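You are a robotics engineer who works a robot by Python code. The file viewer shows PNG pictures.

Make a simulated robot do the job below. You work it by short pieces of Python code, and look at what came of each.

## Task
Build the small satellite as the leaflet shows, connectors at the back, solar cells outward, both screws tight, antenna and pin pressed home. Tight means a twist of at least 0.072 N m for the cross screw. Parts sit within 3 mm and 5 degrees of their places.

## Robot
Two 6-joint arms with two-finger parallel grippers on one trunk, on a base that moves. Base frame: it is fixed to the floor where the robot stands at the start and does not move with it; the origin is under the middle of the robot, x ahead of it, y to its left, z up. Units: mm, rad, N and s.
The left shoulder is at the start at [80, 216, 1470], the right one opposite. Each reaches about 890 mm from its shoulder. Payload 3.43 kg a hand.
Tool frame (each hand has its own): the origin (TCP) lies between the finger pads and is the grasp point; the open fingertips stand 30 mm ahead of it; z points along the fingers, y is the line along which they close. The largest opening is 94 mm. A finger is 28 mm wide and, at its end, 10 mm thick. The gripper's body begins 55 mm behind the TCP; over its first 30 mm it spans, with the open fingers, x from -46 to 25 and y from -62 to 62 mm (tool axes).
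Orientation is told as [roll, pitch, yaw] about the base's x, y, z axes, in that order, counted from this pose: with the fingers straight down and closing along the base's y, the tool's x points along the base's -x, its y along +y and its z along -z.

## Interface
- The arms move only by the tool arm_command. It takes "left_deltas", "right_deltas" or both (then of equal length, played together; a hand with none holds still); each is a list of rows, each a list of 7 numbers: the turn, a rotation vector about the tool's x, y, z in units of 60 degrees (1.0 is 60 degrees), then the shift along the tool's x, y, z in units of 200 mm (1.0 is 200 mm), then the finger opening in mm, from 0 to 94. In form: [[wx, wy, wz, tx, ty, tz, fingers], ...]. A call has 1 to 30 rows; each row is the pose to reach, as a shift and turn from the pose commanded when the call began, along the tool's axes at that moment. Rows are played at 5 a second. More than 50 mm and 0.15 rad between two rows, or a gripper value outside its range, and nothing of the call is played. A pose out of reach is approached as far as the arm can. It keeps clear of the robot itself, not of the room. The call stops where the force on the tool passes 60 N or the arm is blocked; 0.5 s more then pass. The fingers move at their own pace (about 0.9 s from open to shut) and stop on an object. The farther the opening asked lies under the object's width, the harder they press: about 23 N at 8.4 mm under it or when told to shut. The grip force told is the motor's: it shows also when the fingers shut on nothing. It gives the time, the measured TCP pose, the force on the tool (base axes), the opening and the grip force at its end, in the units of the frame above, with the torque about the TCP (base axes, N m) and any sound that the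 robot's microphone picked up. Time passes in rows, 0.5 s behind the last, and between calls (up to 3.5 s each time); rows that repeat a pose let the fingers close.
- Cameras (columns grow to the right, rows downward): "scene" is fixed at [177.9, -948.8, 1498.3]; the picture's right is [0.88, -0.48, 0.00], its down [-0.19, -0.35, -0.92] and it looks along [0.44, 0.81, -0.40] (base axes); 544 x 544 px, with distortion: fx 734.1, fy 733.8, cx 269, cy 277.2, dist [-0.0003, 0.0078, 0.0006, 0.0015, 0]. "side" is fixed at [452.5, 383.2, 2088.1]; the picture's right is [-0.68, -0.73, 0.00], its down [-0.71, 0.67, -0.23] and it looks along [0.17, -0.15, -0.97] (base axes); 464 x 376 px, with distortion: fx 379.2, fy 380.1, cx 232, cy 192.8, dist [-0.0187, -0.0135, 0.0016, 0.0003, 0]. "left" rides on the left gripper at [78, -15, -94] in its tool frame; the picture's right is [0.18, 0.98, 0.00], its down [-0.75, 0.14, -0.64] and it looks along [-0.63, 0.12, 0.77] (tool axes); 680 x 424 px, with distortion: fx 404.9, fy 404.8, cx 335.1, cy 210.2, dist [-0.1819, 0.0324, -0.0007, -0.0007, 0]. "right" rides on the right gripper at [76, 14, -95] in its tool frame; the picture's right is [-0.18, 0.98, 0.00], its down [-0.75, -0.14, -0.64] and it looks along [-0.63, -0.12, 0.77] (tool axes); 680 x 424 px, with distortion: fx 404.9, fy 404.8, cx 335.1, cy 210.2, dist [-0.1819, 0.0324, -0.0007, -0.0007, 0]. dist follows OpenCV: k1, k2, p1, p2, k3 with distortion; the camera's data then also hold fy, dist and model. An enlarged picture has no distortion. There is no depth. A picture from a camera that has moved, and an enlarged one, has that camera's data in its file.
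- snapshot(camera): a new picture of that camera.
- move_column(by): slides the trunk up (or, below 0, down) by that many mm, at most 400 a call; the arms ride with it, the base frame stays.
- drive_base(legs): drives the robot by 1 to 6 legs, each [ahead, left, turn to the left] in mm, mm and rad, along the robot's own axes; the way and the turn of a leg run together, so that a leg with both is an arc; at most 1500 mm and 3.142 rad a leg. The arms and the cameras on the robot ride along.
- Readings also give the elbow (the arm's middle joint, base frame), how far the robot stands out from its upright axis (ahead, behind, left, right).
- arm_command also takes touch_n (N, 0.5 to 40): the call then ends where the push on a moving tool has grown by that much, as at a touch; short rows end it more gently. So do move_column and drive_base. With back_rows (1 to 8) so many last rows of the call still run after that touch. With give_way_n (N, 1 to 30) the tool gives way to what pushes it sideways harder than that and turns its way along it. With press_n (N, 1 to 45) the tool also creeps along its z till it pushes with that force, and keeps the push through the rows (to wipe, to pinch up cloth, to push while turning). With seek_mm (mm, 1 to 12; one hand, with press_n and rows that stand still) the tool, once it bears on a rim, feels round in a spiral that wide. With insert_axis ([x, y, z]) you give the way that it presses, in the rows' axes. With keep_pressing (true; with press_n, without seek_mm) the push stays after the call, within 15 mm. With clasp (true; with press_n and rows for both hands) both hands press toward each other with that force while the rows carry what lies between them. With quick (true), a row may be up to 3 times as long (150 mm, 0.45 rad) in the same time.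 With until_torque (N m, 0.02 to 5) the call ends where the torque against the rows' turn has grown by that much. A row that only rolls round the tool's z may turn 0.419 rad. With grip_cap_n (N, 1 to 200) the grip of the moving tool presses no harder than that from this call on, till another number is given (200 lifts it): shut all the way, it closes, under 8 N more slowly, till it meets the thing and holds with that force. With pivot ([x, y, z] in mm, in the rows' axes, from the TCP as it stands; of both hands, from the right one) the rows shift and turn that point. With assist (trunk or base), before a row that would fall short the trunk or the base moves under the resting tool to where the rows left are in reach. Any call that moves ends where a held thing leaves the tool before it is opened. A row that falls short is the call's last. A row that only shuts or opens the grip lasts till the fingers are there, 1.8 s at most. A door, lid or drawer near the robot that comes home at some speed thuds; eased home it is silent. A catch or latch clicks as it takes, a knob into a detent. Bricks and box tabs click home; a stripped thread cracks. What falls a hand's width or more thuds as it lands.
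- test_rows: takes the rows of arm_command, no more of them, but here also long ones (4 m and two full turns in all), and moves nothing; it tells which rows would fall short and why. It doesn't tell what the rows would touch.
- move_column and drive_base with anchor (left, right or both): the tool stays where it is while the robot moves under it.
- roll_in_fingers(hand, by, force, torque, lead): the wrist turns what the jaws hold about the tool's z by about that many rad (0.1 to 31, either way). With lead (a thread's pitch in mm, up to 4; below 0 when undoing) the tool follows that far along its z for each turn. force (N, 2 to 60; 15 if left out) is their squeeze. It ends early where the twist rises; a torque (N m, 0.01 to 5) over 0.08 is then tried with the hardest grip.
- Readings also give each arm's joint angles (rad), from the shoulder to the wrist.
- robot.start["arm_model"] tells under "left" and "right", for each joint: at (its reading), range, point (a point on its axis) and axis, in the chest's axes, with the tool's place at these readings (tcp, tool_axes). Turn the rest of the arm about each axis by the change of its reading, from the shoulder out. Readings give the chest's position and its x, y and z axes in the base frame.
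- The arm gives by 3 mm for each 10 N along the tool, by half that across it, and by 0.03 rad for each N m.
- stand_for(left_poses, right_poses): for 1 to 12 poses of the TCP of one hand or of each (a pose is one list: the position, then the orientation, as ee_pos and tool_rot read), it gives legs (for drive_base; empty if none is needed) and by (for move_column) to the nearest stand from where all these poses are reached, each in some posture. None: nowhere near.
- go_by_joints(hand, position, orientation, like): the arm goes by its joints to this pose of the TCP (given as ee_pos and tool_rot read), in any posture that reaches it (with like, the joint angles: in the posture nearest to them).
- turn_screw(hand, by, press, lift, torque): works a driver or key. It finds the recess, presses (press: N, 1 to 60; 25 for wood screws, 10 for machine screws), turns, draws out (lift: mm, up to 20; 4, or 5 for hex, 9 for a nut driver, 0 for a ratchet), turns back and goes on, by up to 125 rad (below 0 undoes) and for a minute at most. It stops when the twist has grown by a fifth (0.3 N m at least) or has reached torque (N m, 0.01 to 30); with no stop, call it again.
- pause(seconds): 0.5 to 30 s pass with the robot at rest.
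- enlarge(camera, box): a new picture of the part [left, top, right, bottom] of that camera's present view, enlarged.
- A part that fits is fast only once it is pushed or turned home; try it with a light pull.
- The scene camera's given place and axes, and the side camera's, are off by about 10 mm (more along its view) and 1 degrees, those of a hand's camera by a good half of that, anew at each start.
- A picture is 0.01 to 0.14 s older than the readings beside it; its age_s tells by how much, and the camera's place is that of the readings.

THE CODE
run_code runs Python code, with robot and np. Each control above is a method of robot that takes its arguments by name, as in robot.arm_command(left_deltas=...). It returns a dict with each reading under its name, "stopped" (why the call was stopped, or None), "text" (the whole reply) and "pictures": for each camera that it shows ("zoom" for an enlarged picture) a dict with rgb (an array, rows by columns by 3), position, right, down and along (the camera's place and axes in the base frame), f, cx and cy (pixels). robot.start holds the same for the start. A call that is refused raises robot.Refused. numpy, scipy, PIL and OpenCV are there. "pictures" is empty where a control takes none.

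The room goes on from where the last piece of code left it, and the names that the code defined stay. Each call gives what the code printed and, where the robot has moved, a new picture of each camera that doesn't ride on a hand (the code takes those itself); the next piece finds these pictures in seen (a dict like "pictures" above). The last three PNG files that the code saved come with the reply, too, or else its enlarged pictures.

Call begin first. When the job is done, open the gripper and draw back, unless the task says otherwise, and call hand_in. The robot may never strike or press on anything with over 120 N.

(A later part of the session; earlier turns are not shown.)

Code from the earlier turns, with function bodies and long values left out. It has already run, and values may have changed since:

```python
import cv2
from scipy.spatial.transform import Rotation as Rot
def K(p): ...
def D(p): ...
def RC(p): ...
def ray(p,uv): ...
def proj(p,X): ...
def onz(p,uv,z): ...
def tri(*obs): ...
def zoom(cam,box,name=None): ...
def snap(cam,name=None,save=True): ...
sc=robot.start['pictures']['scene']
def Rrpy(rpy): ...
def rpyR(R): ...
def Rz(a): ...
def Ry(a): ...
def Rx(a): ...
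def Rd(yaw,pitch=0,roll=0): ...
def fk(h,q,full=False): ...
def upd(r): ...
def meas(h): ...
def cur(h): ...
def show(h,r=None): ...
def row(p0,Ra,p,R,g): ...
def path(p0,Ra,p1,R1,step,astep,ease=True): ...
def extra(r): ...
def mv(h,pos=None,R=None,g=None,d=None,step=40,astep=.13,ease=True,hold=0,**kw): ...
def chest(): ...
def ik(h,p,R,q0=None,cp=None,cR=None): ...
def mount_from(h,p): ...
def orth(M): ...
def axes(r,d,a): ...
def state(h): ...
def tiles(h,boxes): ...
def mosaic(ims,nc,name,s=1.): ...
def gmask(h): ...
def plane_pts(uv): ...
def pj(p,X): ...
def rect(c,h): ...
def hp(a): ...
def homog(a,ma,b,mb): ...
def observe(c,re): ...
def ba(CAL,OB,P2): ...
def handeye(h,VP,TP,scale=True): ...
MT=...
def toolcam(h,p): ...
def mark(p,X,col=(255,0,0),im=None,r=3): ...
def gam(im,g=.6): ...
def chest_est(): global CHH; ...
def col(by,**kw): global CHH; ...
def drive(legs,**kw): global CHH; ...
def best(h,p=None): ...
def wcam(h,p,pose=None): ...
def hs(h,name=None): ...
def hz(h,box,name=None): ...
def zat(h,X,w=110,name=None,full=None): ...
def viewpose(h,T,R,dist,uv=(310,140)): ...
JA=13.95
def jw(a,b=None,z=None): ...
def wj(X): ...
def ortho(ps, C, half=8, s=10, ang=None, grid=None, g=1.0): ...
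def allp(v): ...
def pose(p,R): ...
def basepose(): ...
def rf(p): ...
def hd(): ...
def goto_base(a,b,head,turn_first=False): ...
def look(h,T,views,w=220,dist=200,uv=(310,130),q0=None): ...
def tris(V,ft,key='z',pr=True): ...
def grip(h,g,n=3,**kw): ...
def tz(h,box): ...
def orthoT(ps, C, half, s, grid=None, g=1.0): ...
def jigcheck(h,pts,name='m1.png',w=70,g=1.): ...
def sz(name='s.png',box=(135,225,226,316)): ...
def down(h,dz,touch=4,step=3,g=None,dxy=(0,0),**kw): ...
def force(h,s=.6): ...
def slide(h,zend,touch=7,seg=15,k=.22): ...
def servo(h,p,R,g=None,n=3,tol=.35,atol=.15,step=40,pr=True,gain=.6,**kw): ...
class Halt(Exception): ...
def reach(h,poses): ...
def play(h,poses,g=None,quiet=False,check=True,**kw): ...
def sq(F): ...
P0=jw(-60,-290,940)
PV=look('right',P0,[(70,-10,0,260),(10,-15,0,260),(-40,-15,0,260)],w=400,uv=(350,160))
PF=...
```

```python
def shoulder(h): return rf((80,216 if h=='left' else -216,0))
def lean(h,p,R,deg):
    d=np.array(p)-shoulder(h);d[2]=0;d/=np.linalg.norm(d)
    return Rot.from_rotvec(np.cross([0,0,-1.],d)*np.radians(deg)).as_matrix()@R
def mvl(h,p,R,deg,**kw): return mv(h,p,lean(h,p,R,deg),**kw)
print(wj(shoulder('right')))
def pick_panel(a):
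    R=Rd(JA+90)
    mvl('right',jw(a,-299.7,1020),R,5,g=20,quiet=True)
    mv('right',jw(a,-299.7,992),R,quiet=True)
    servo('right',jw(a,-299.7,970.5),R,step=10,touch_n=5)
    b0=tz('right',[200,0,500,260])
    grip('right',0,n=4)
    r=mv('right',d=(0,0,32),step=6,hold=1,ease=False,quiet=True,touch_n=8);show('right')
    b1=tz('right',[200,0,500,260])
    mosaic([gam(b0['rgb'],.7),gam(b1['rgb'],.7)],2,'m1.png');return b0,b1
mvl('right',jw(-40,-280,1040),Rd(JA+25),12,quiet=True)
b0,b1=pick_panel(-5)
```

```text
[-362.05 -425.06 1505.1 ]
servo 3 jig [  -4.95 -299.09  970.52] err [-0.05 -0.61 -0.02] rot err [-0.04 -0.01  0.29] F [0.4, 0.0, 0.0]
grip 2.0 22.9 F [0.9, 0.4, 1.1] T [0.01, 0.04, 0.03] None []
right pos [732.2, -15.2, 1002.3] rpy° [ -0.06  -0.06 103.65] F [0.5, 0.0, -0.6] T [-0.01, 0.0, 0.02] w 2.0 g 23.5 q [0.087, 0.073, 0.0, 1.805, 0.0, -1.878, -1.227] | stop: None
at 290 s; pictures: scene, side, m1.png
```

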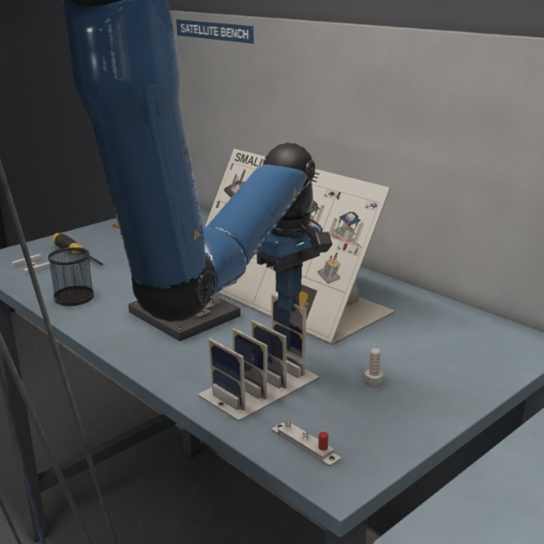

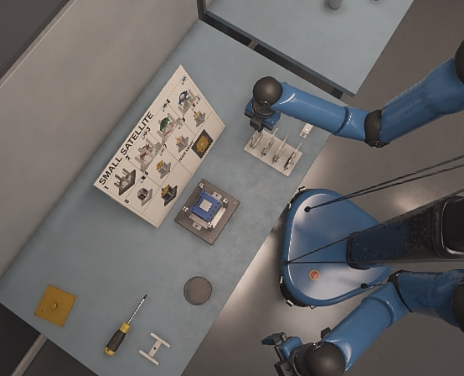

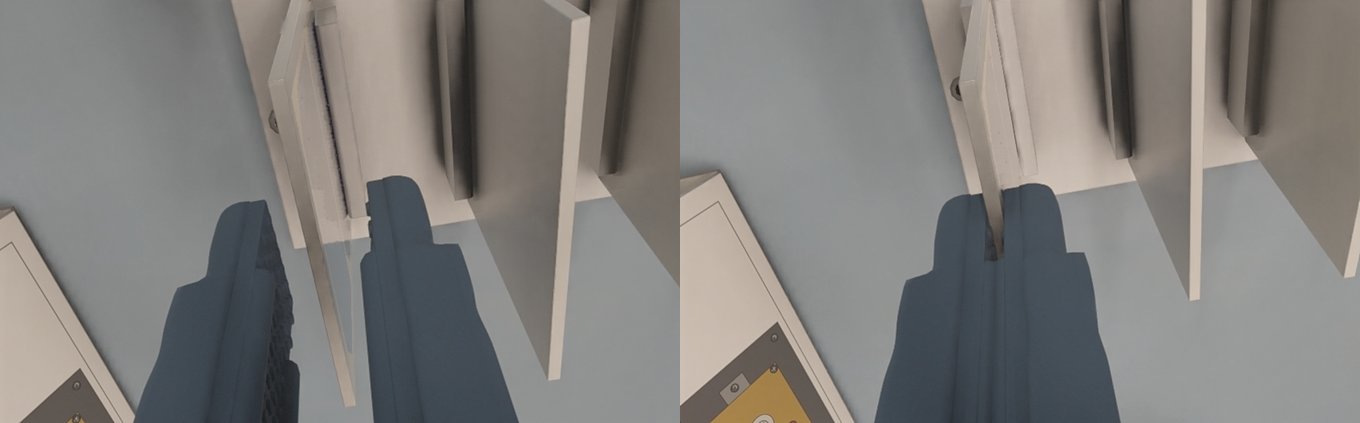

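```python
def carry_panel(a0,P,yaw):
    mv('right',jw(a0,-200,1004),Rd(JA+90),quiet=True)
    mvl('right',jw(max(a0,-40),-175,1050),Rd(JA+90),10,quiet=True)
    ym=90+(yaw-90)*.4
    mvl('right',jw(10,-150,1112),Rd(JA+ym),12,quiet=True)
    mvl('right',jw(P[0],P[1],1112),Rd(JA+yaw),4,quiet=True)
    mv('right',jw(P[0],P[1],1099),Rd(JA+yaw),quiet=True,step=10,touch_n=4)
carry_panel(-5,(45.3,0),-90)
show('right')
T=jw(20,10,985)
for v in [(-45,-30,0,300),(-70,-30,0,300),(-20,-30,0,300)]:
    R=Rd(JA+v[0],*v[1:3]);p=viewpose('left',T,R,v[3],(310,130));print(wj(p),wj(p+R@MT['left'][0]),ik('left',p,R))
s=sz(box=(140,215,231,306))
```

```text
right pos [709.2, 286.9, 1098.1] rpy° [ -0.11  -0.17 -75.86] F [-0.1, 0.3, -1.0] T [0.01, -0.02, 0.0] w 2.0 g 22.9 q [-0.382, 0.74, 0.0, 1.077, 0.0, -1.82, 2.377] | stop: None
[ -86.49  114.31 1089.89] [-168.66  185.89 1138.2 ] (array([ 0.09,  0.28,  0.  ,  1.73,  0.52, -1.82, -1.13]), 0.0)
[ -32.43  149.54 1089.89] [ -76.65  249.14 1138.2 ] (array([ 0.1 ,  0.58,  0.  ,  1.24,  0.54, -1.88, -1.6 ]), 0.0)
[-120.6    59.53 1089.89] [-225.32   89.68 1138.2 ] (array([-0.05,  0.04,  0.  ,  2.04,  0.34, -1.67, -0.62]), 0.0)
at 302 s; pictures: scene, side, s.png
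```

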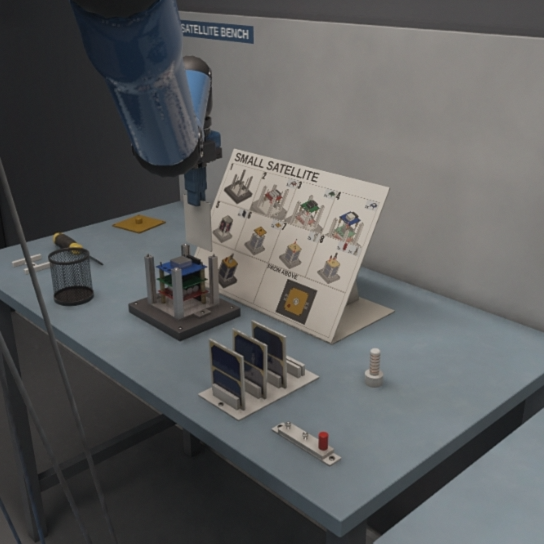

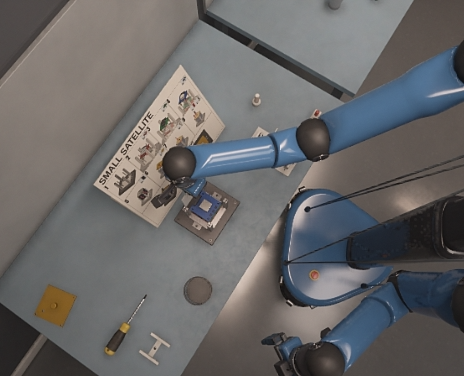

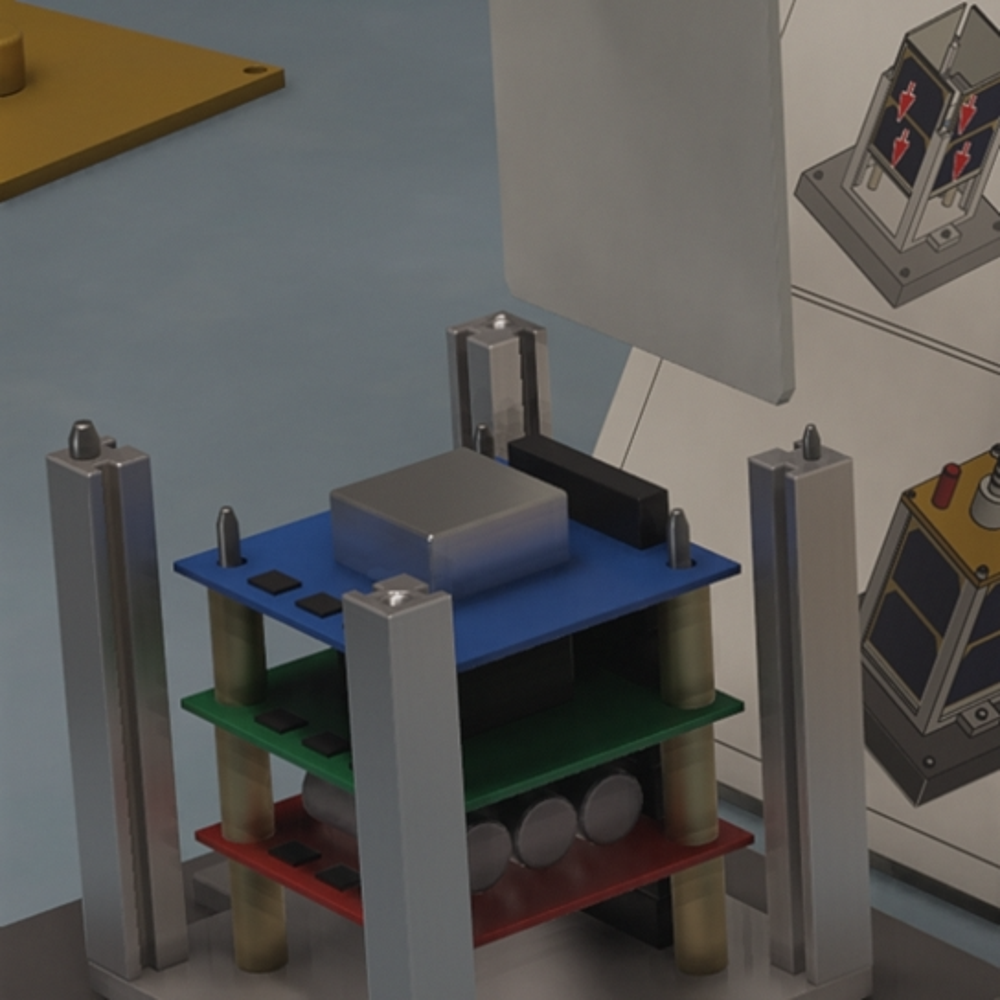

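```python
T=jw(20,10,980)
R=Rd(JA-78,-40);p=viewpose('left',T,R,300,(310,130));print(wj(p),wj(p+R@MT['left'][0]),ik('left',p,R))
mv('left',jw(-230,260,1110),Rd(JA-10,-30),quiet=True)
mv('left',p,R,hold=2)
f=hs('left','f')
z=zat('left',jw(45,10,980),120,'z',full=f)
```

```text
[ -15.82  171.08 1057.41] [ -47.15  282.46 1086.11] (array([ 0.16,  0.79,  0.  ,  0.71,  0.65, -1.75, -1.91]), 0.0)
left pos [609.1, 436.3, 1057.1] rpy° [  0.06 -39.99 -64.4 ] F [-0.5, 0.4, -0.3] T [0.0, -0.01, 0.02] w 93.9 g 0.1 q [0.162, 0.789, 0.0, 0.707, 0.651, -1.752, -1.918] | stop: None
["left joints allow a turn about the tool's z of: [1.047, -4.887]"]
at 308 s; pictures: scene, side, f.png, z.png
```

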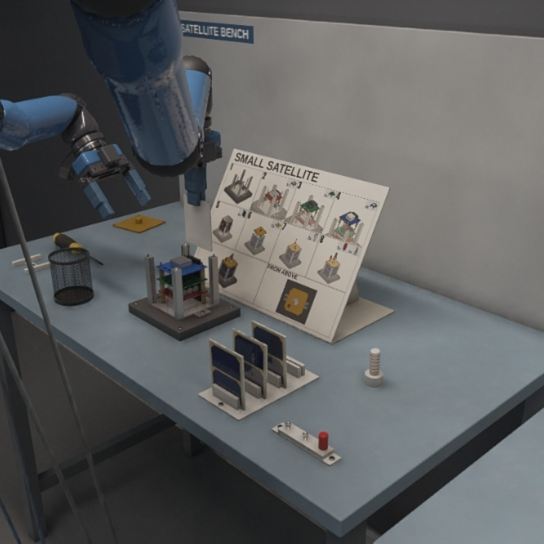

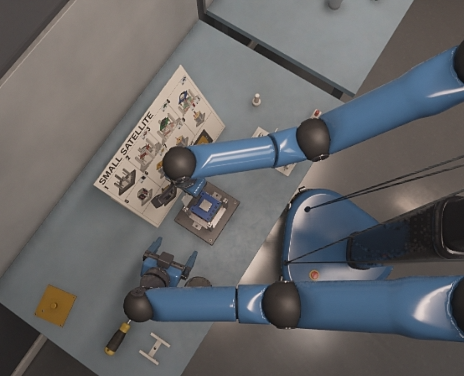

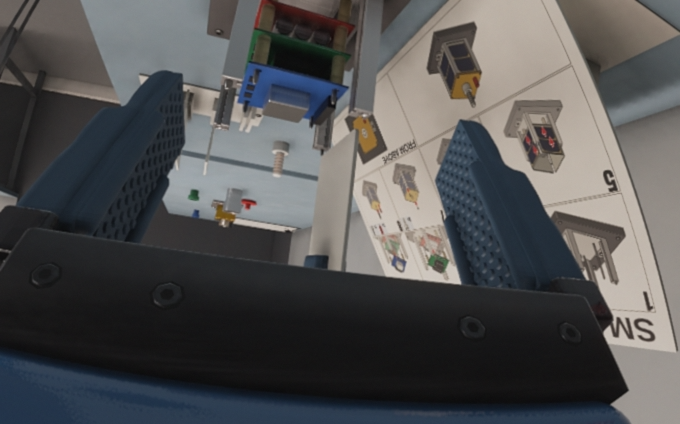

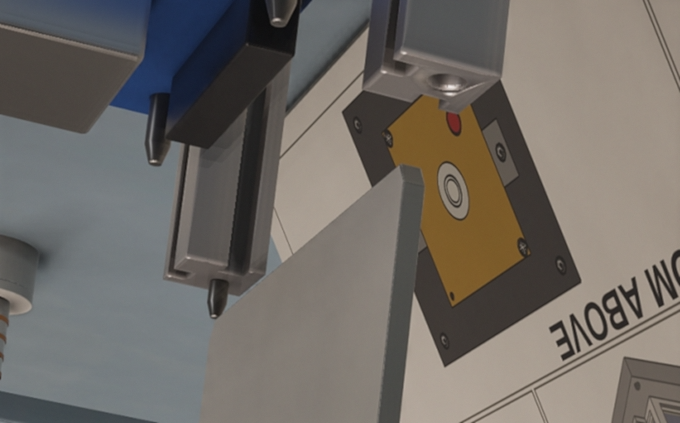

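```python
def vplane(p,C,u,half=(12,12),s=16,grid=2,g=.8,v=(0,0,1.)):
    # rectify to plane through C (jig coords), picture right = u (jig dir), up = v
    hx,hy=half;W,H=int(2*hx*s),int(2*hy*s);yy,xx=np.mgrid[0:H,0:W]
    X=jw(np.array(C,float)+np.outer((xx.ravel()-(W-1)/2)/s,u)-np.outer((yy.ravel()-(H-1)/2)/s,v))
    uu,vv=pj(p,X);out=gam(cv2.remap(p['rgb'],uu.reshape(H,W).astype('f4'),vv.reshape(H,W).astype('f4'),cv2.INTER_CUBIC),g)
    if grid:
        ov=out.copy()
        for k in range(-int(max(hx,hy)//grid),int(max(hx,hy)//grid)+1):
            c=(255,0,0) if k==0 else (0,255,255)
            x=int(round((W-1)/2+k*grid*s));y=int(round((H-1)/2+k*grid*s))
            cv2.line(ov,(x,0),(x,H),c,1);cv2.line(ov,(0,y),(W,y),c,1)
        out=cv2.addWeighted(out,.75,ov,.25,0)
    return out
def obs(h,items,name='m1.png',w=70,**kw):
    f=hs(h);mosaic([vplane(zat(h,jw(C),w,full=f),C,u,**kw) for C,u in items],len(items),name)
servo('right',jw(45.3,0,1092.5),Rd(JA-90),step=10,touch_n=4)
obs('left',[((45.3,39.5,975),(-1,0,0)),((45.3,-37,975),(-1,0,0)),((45.3,50,975),(-1,0,0))],half=(12,14),s=18)
s=sz(box=(175,232,225,282))
```

```text
servo 3 jig [  45.55    0.43 1092.48] err [-0.25 -0.43  0.02] rot err [-0.19  0.04  0.2 ] F [-0.5, -0.3, -0.8]
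at 310 s; pictures: scene, side, m1.png, s.png
```

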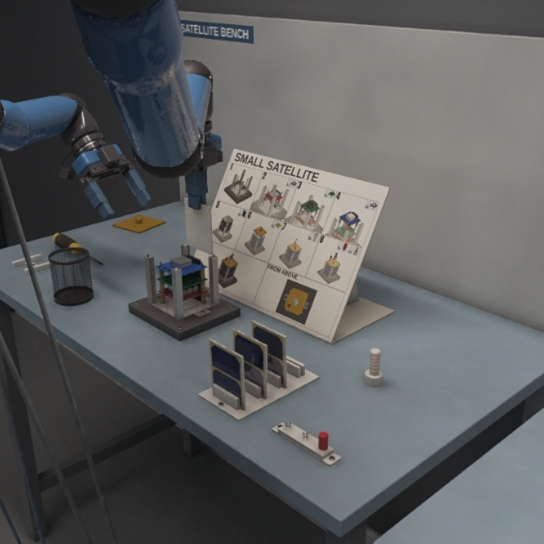

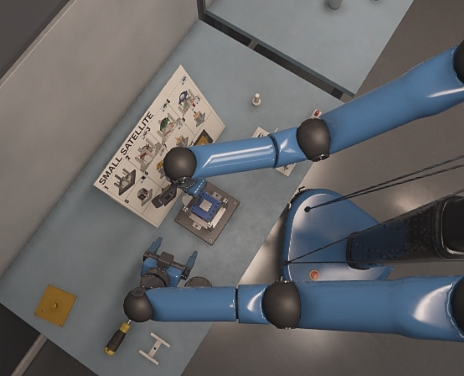

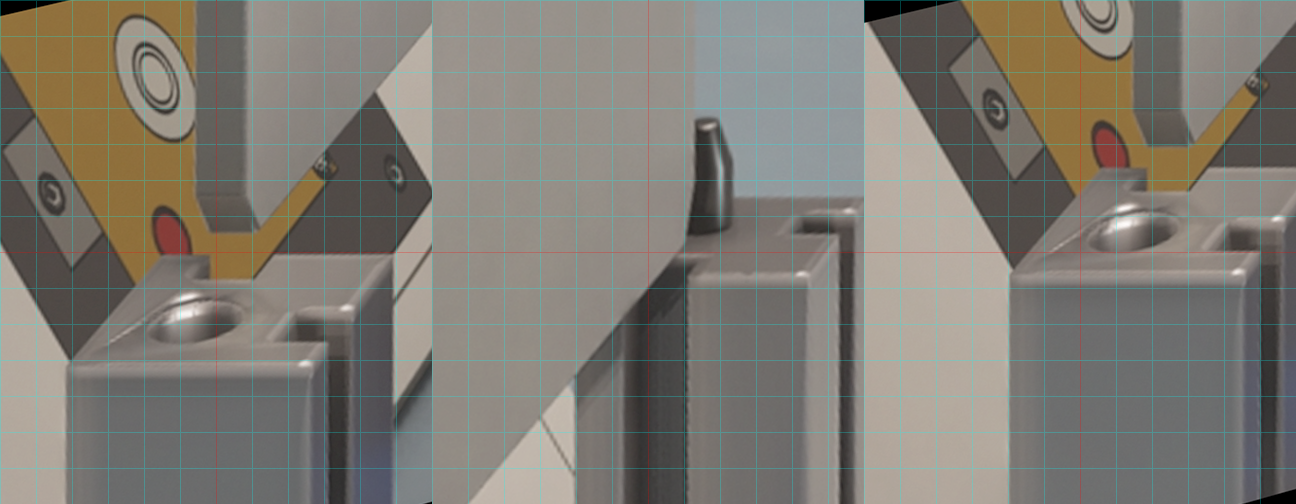

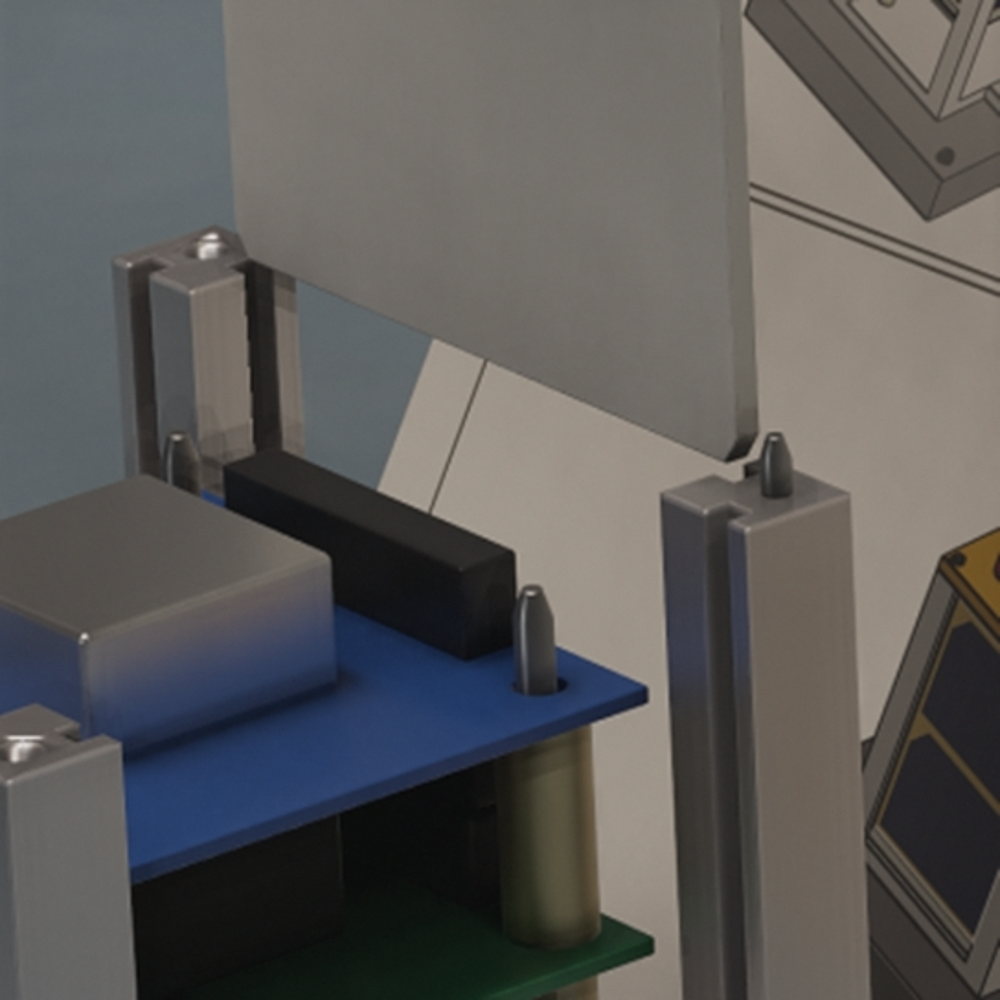

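```python
r=down('right',12,3,1.5)
obs('left',[((45.3,39.5,975),(-1,0,0)),((45.3,-37,975),(-1,0,0))],half=(12,14),s=18)
```

```text
down-> [  46.36   -0.96 1089.4 ] F [-0.4, -0.5, 1.0] T [-0.06, -0.01, 0.01] | stopped in row 5 (right hand): the force on the tool changed by as much as  []
at 312 s; pictures: scene, side, m1.png
```

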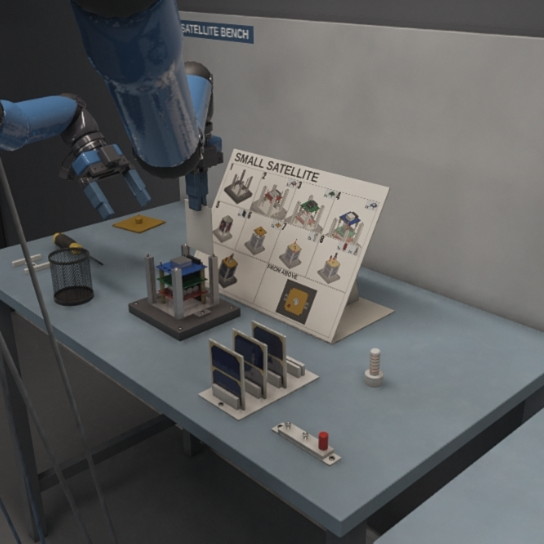

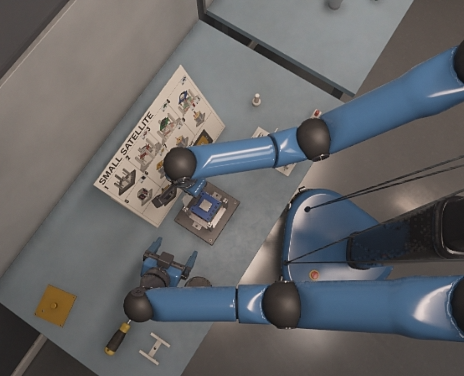

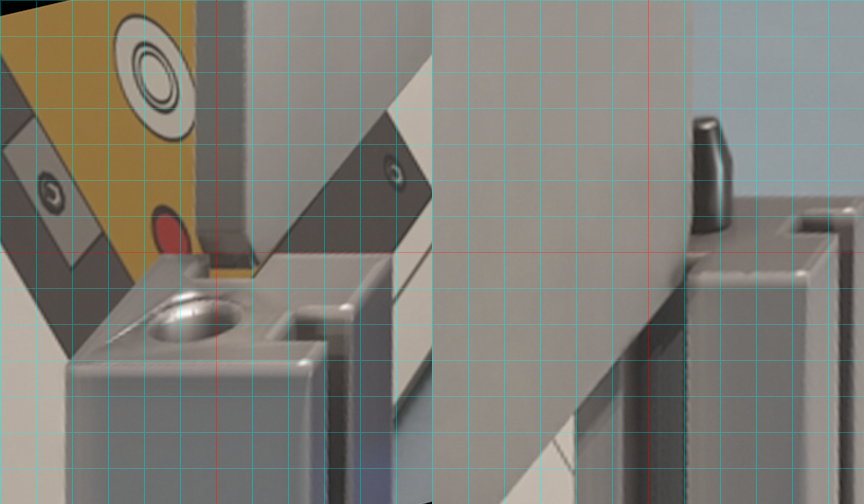

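```python
def jd(a,b,z=0): return Rz(np.radians(JA))@np.array([a,b,z],float)
def rub(h,offs,press=2.5,**kw):
    p0,R=cur(h);r=play(h,[(p0+jd(*o),R) for o in offs],quiet=True,check=False,press_n=press,**kw)
    print('rub->',wj(best(h)[0]),'F',r[h+'_ft_force'],'T',r[h+'_wrist_torque'],r['stopped'],[e for e in extra(r) if 'joints allow' not in e]);return r
r=rub('right',[(-.15*k,.1*k) for k in range(1,8)])
obs('left',[((45.3,39.5,975),(-1,0,0)),((45.3,-37,975),(-1,0,0))],half=(12,14),s=18)
```

```text
rub-> [  43.54    0.77 1086.98] F [0.1, -0.4, -0.9] T [0.03, -0.06, -0.01] None []
at 314 s; pictures: scene, side, m1.png
```

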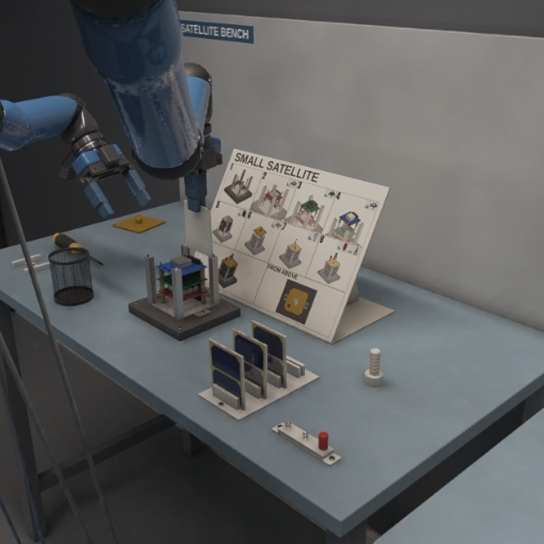

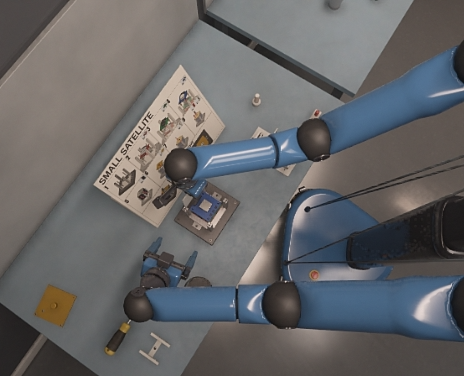

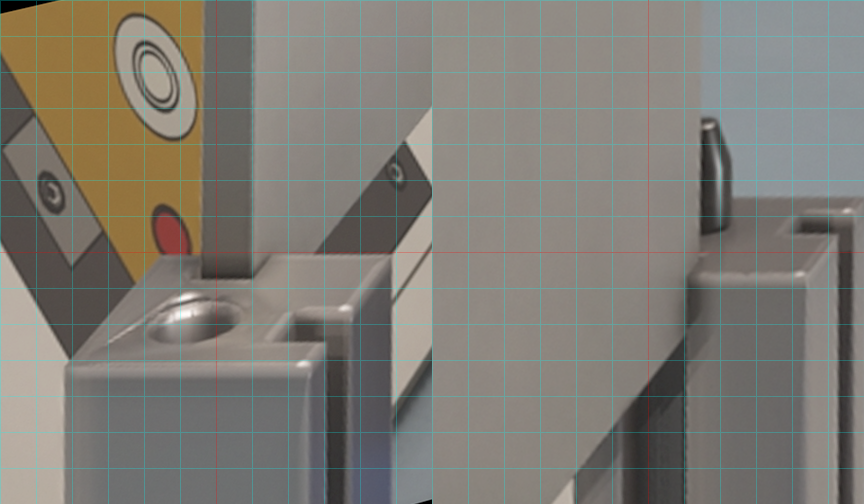

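```python
r=down('right',8,5,2,dxy=jd(1.0,-.4)[:2])
F0=np.array([0,0,-.6])
slide('right',997,touch=6,seg=20)
r=down('right',9,5,1)
s=sz(box=(135,225,231,321))
```

```text
down-> [  43.98    1.42 1078.96] F [1.0, 0.7, -0.2] T [-0.03, -0.07, -0.02] |  []
down-> [  44.48   -0.07 1058.52] F [0.2, -0.4, -0.6] T [-0.02, 0.04, 0.02] |  []
down-> [  44.25    1.57 1037.74] F [2.0, -0.8, -0.9] T [-0.03, -0.08, 0.05] |  []
down-> [  44.79    0.12 1019.81] F [0.6, 1.9, 0.4] T [0.05, -0.05, 0.06] |  []
down-> [ 45.97   0.93 998.75] F [-0.2, -1.2, -0.1] T [-0.03, 0.01, -0.01] |  []
down-> [ 45.95   0.94 998.75] F [-0.8, 0.0, -0.1] T [-0.02, 0.01, 0.01] |  []
down-> [ 45.12  -0.2  996.31] F [1.1, 0.4, 0.4] T [0.04, -0.02, 0.0] |  []
end 996.6237393776674 [0.86 0.38 0.29]
down-> [ 44.79   0.98 992.85] F [0.0, -0.2, 2.2] T [-0.02, -0.05, 0.01] | stopped in row 8 (right hand): the force on the tool changed by as much as  []
at 331 s; pictures: scene, side, s.png
```

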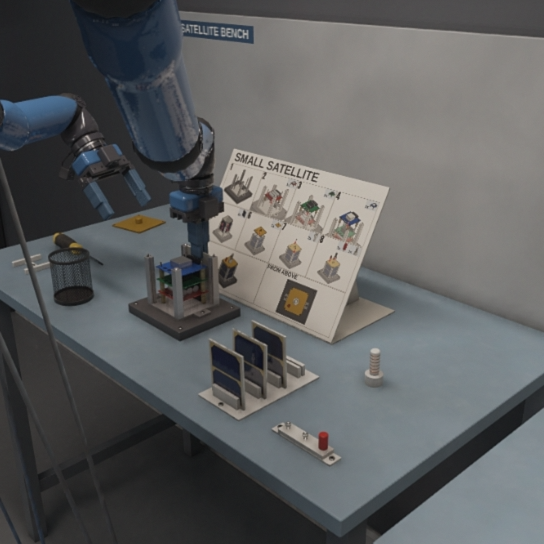

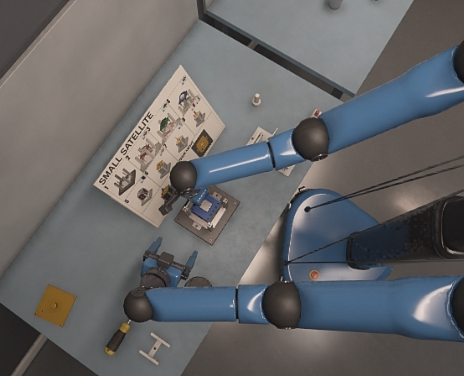

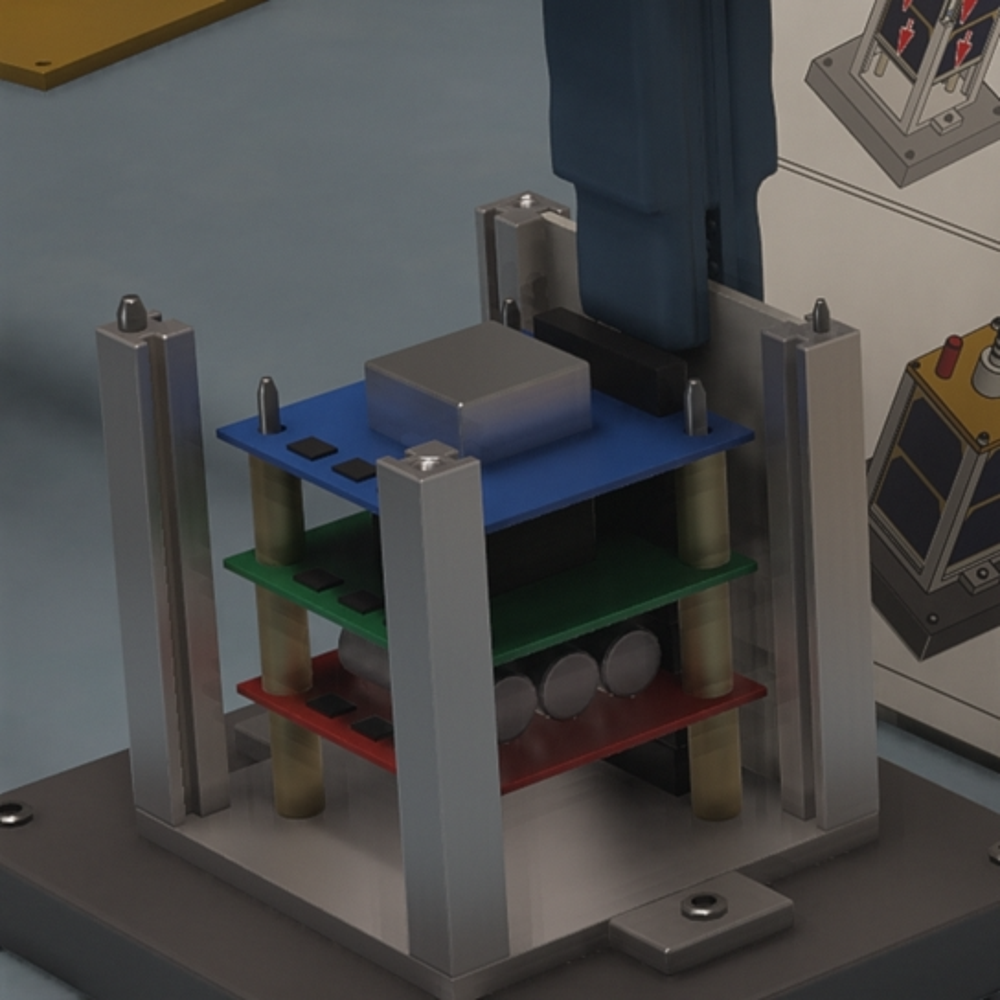

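```python
grip('right',9,n=3)
mv('right',d=(0,0,65),step=20,quiet=True)
p,R=cur('left');mv('left',p+jd(-15,45,10),R,quiet=True)
mvl('right',jw(10,-130,1050),Rd(JA+10),8,g=20,quiet=True)
b0,b1=pick_panel(-50)
carry_panel(-50,(0,45.0),0)
servo('right',jw(0,45.2,1092.5),Rd(JA),step=10,touch_n=4)
s=sz(box=(135,225,215,305))
```

```text
grip 8.5 0.1 F [4.4, 1.2, 1.0] T [0.04, -0.17, 0.03] None []
servo 1 jig [ -50.13 -299.33  970.6 ] err [ 0.13 -0.37 -0.1 ] rot err [-0.03 -0.   -0.11] F [0.0, 0.1, 1.1]
grip 1.8 22.9 F [0.0, 0.6, 0.0] T [-0.03, -0.03, 0.03] None []
right pos [689.0, -26.8, 1004.1] rpy° [  0.    -0.06 104.05] F [-0.1, -0.4, -0.1] T [-0.01, 0.0, -0.02] w 1.8 g 23.4 q [0.04, -0.04, 0.0, 1.941, 0.0, -1.901, -1.187] | stop: None
servo 3 jig [   0.65   46.01 1092.84] err [-0.65 -0.81 -0.34] rot err [0.37 0.07 0.04] F [-0.7, -0.1, -1.0]
at 358 s; pictures: scene, side, m1.png, s.png
```

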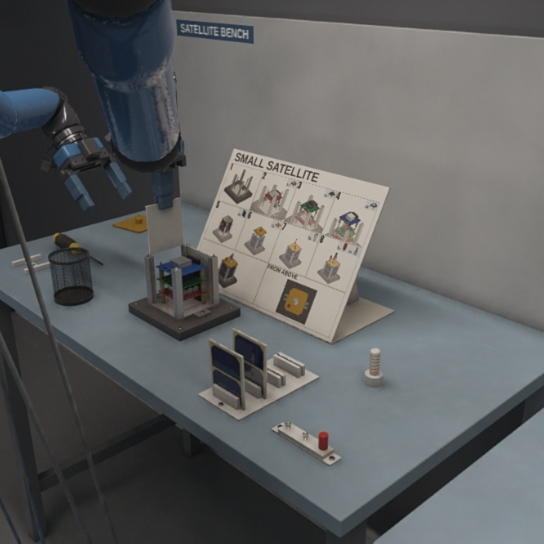

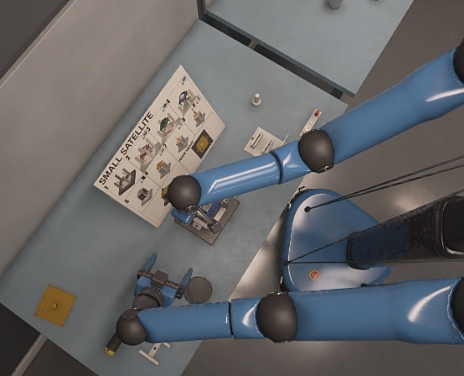

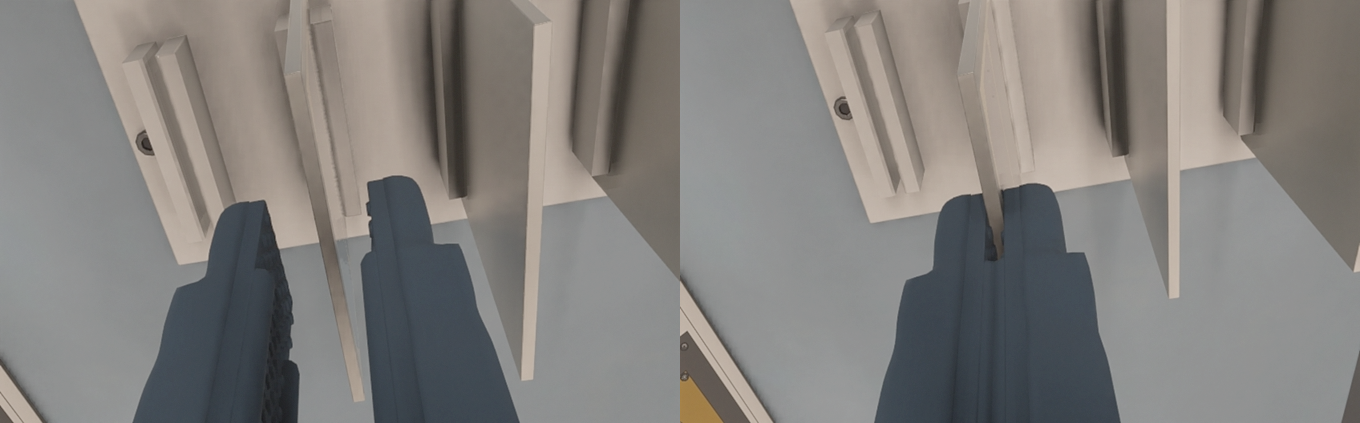

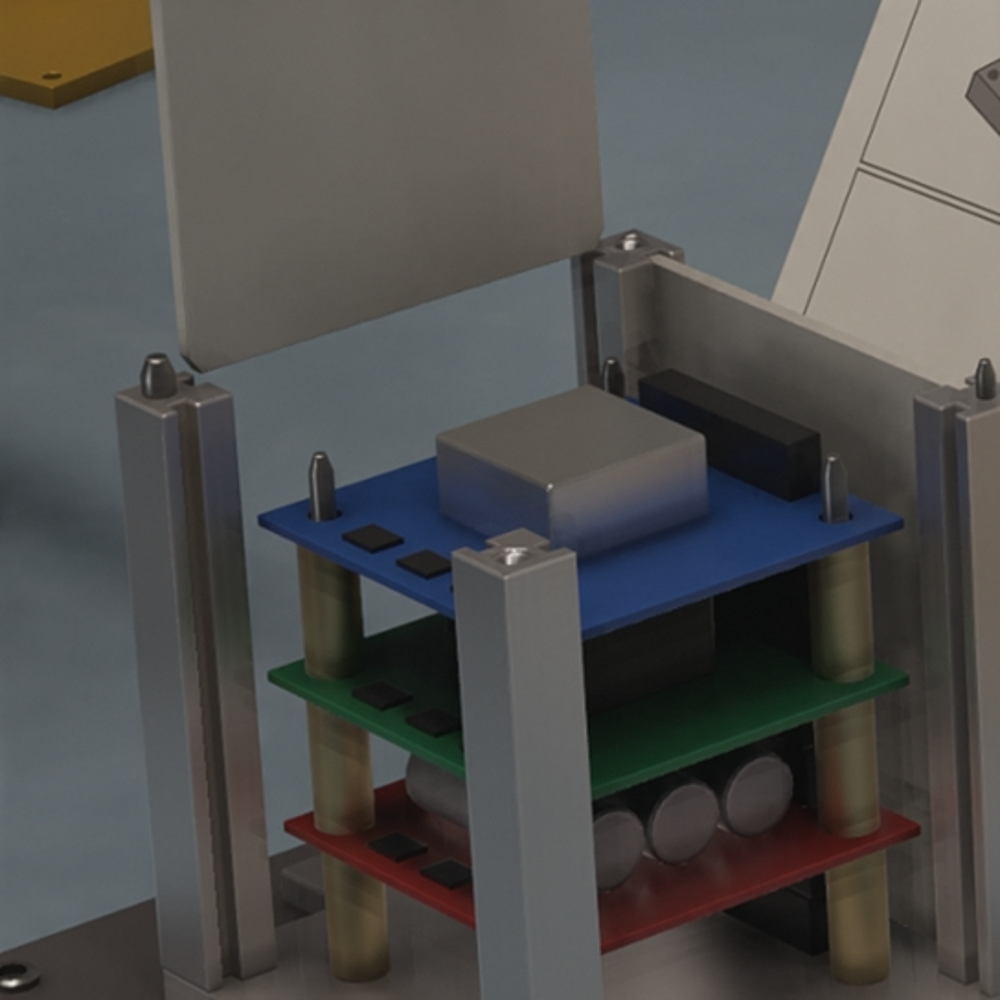

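```python
r=down('right',10,3,1.5)
s=sz(box=(135,232,195,292))
obs('left',[((-39.5,47,975),(-1,0,0)),((39.5,47,975),(-1,0,0))],half=(12,14),s=18)
```

```text
down-> [  -0.55   45.44 1082.03] F [0.6, 0.6, 1.4] T [0.09, -0.15, -0.01] |  []
at 360 s; pictures: scene, side, s.png, m1.png
```

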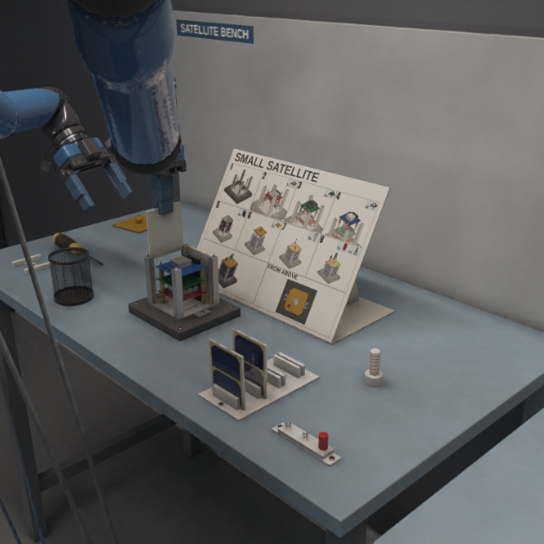

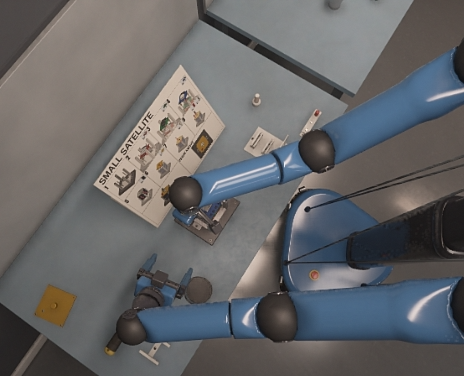

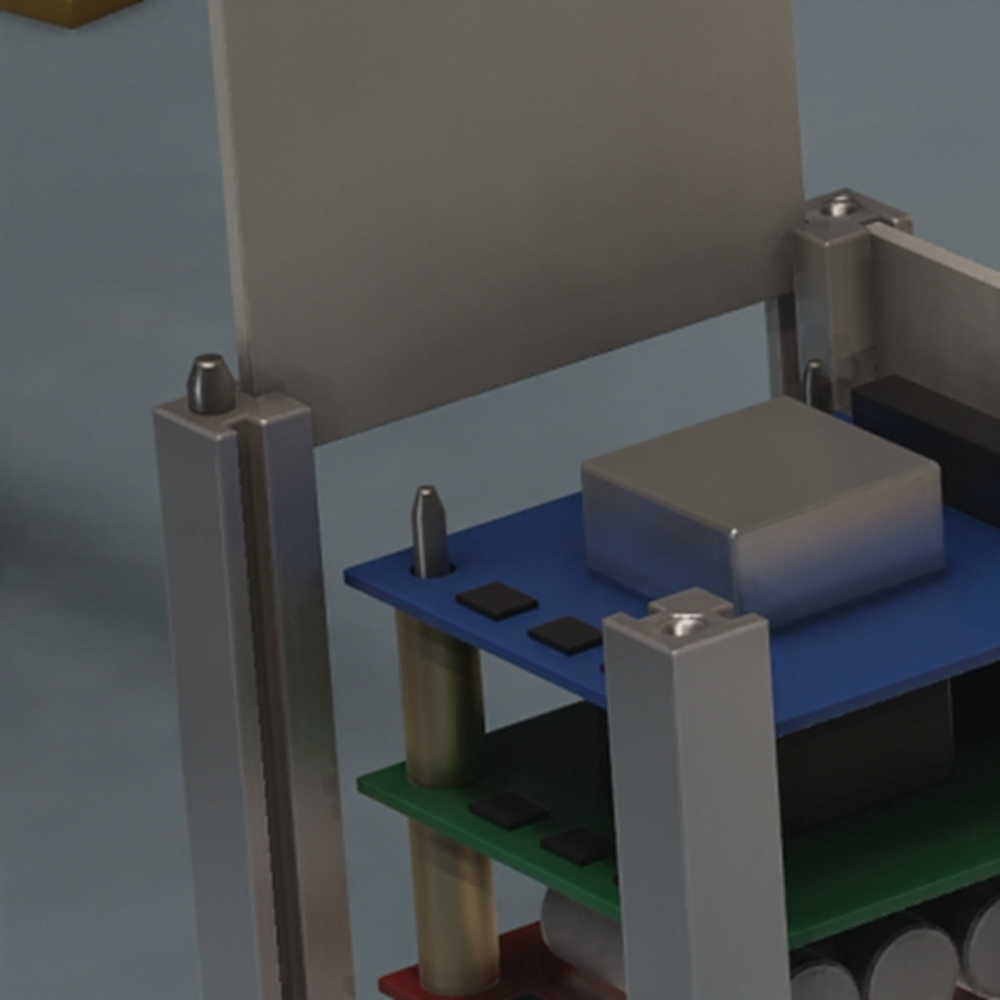

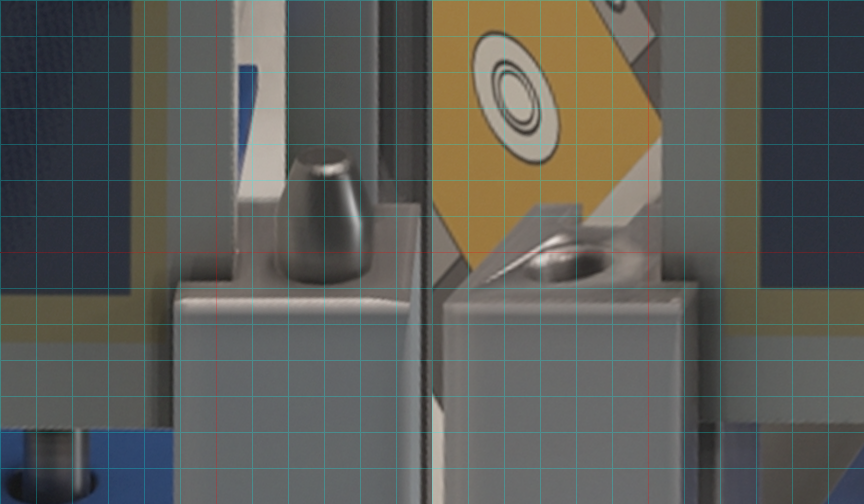

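```python
slide('right',998,touch=6,seg=22)
r=down('right',10,5,1)
assert best('right')[0][2]<995
grip('right',9,n=3)
mv('right',d=(0,0,65),step=20,quiet=True)
mvl('right',jw(-20,-130,1050),Rd(JA+50),8,g=20,quiet=True)
b0,b1=pick_panel(-95)
carry_panel(-95,(0,-45.5),180)
servo('right',jw(0,-45.6,1092.5),Rd(JA+180),step=10,touch_n=4)
r=down('right',10,3,1.5)
s=sz(box=(135,225,225,315))
```

```text
down-> [   1.08   44.99 1060.45] F [-1.2, 0.9, -1.0] T [0.09, 0.03, 0.05] |  []
down-> [   0.7    44.99 1037.69] F [-1.4, 2.8, 0.3] T [0.16, 0.08, 0.03] |  []
down-> [  -0.17   45.36 1015.61] F [0.3, 0.5, -0.9] T [0.05, -0.01, 0.06] |  []
down-> [   0.86   45.13 1000.  ] F [-1.9, 0.2, -0.7] T [0.02, 0.02, -0.01] |  []
down-> [  1.25  45.42 996.49] F [-0.3, -0.3, 0.0] T [0.01, 0.03, 0.01] |  []
end 996.5427308489691 [-0.85 -0.37  0.28]
down-> [  0.54  46.04 992.19] F [0.8, 0.3, 2.2] T [-0.03, 0.01, 0.0] | stopped in row 9 (right hand): the force on the tool changed by as much as  []
grip 9.8 0.1 F [0.9, -0.2, 0.0] T [0.02, -0.02, 0.0] None []
servo 3 jig [ -95.89 -299.44  971.  ] err [ 0.89 -0.26 -0.5 ] rot err [-0.13  0.14  0.24] F [0.5, -0.1, -0.3]
grip 1.9 22.9 F [0.7, 0.3, 0.7] T [0.03, 0.0, -0.01] None []
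right pos [646.6, -39.0, 1003.4] rpy° [ -0.17  -0.11 103.71] F [-0.3, -0.1, 0.0] T [-0.02, 0.0, -0.02] w 1.9 g 23.0 q [-0.014, -0.154, 0.0, 2.051, 0.0, -1.894, -1.127] | stop: None
servo 3 jig [  -0.41  -46.18 1093.18] err [ 0.41  0.58 -0.68] rot err [ 0.26  0.06 -0.26] F [1.0, 0.2, 0.0]
down-> [   0.27  -46.02 1091.  ] F [-0.3, -0.6, 1.0] T [-0.01, 0.0, 0.02] | stopped in row 5 (right hand): the force on the tool changed by as much as  []
at 401 s; pictures: scene, side, m1.png, s.png
```

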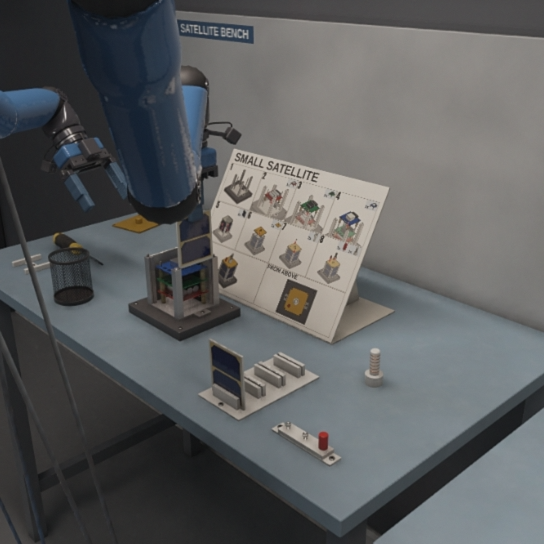

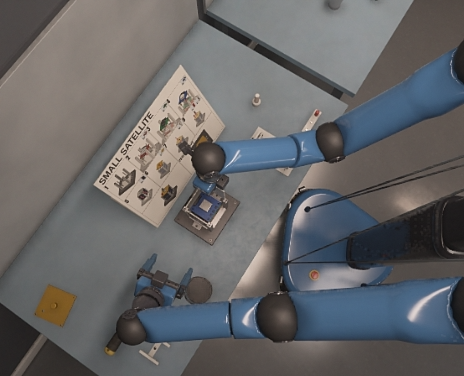

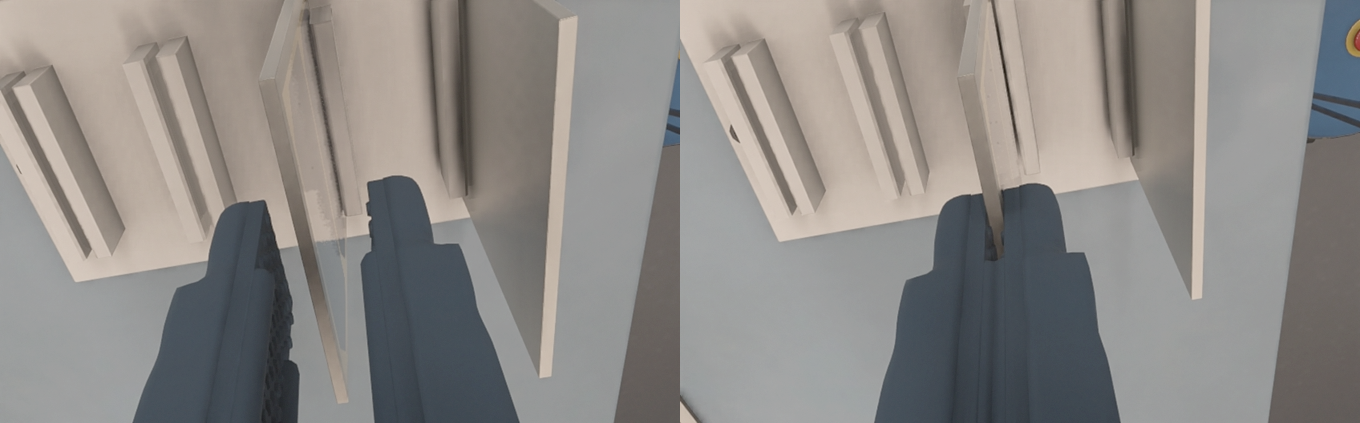

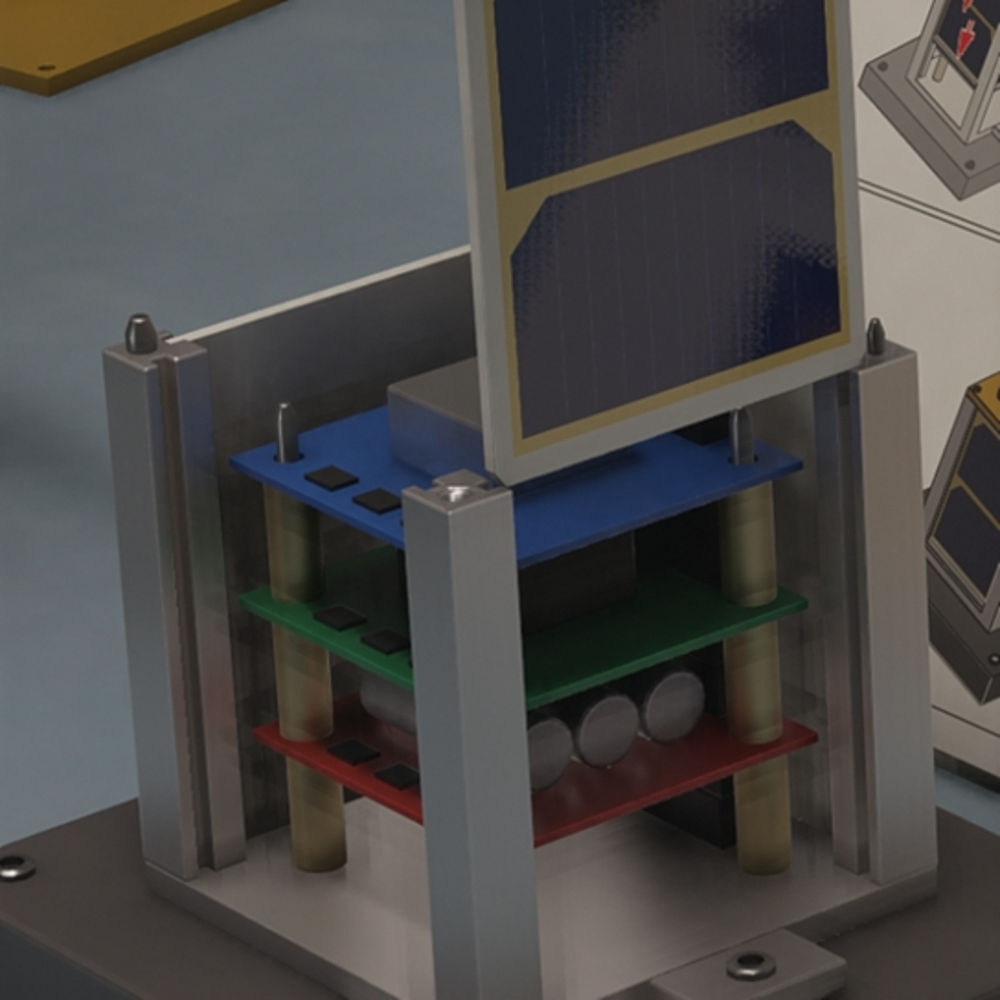

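```python
r=rub('right',[(0,.15*k) for k in range(1,9)])
s=sz(box=(170,245,220,295))
```

```text
rub-> [  -0.66  -44.59 1084.7 ] F [-0.4, -0.8, -0.5] T [-0.03, 0.07, -0.02] None []
at 403 s; pictures: scene, side, s.png
```

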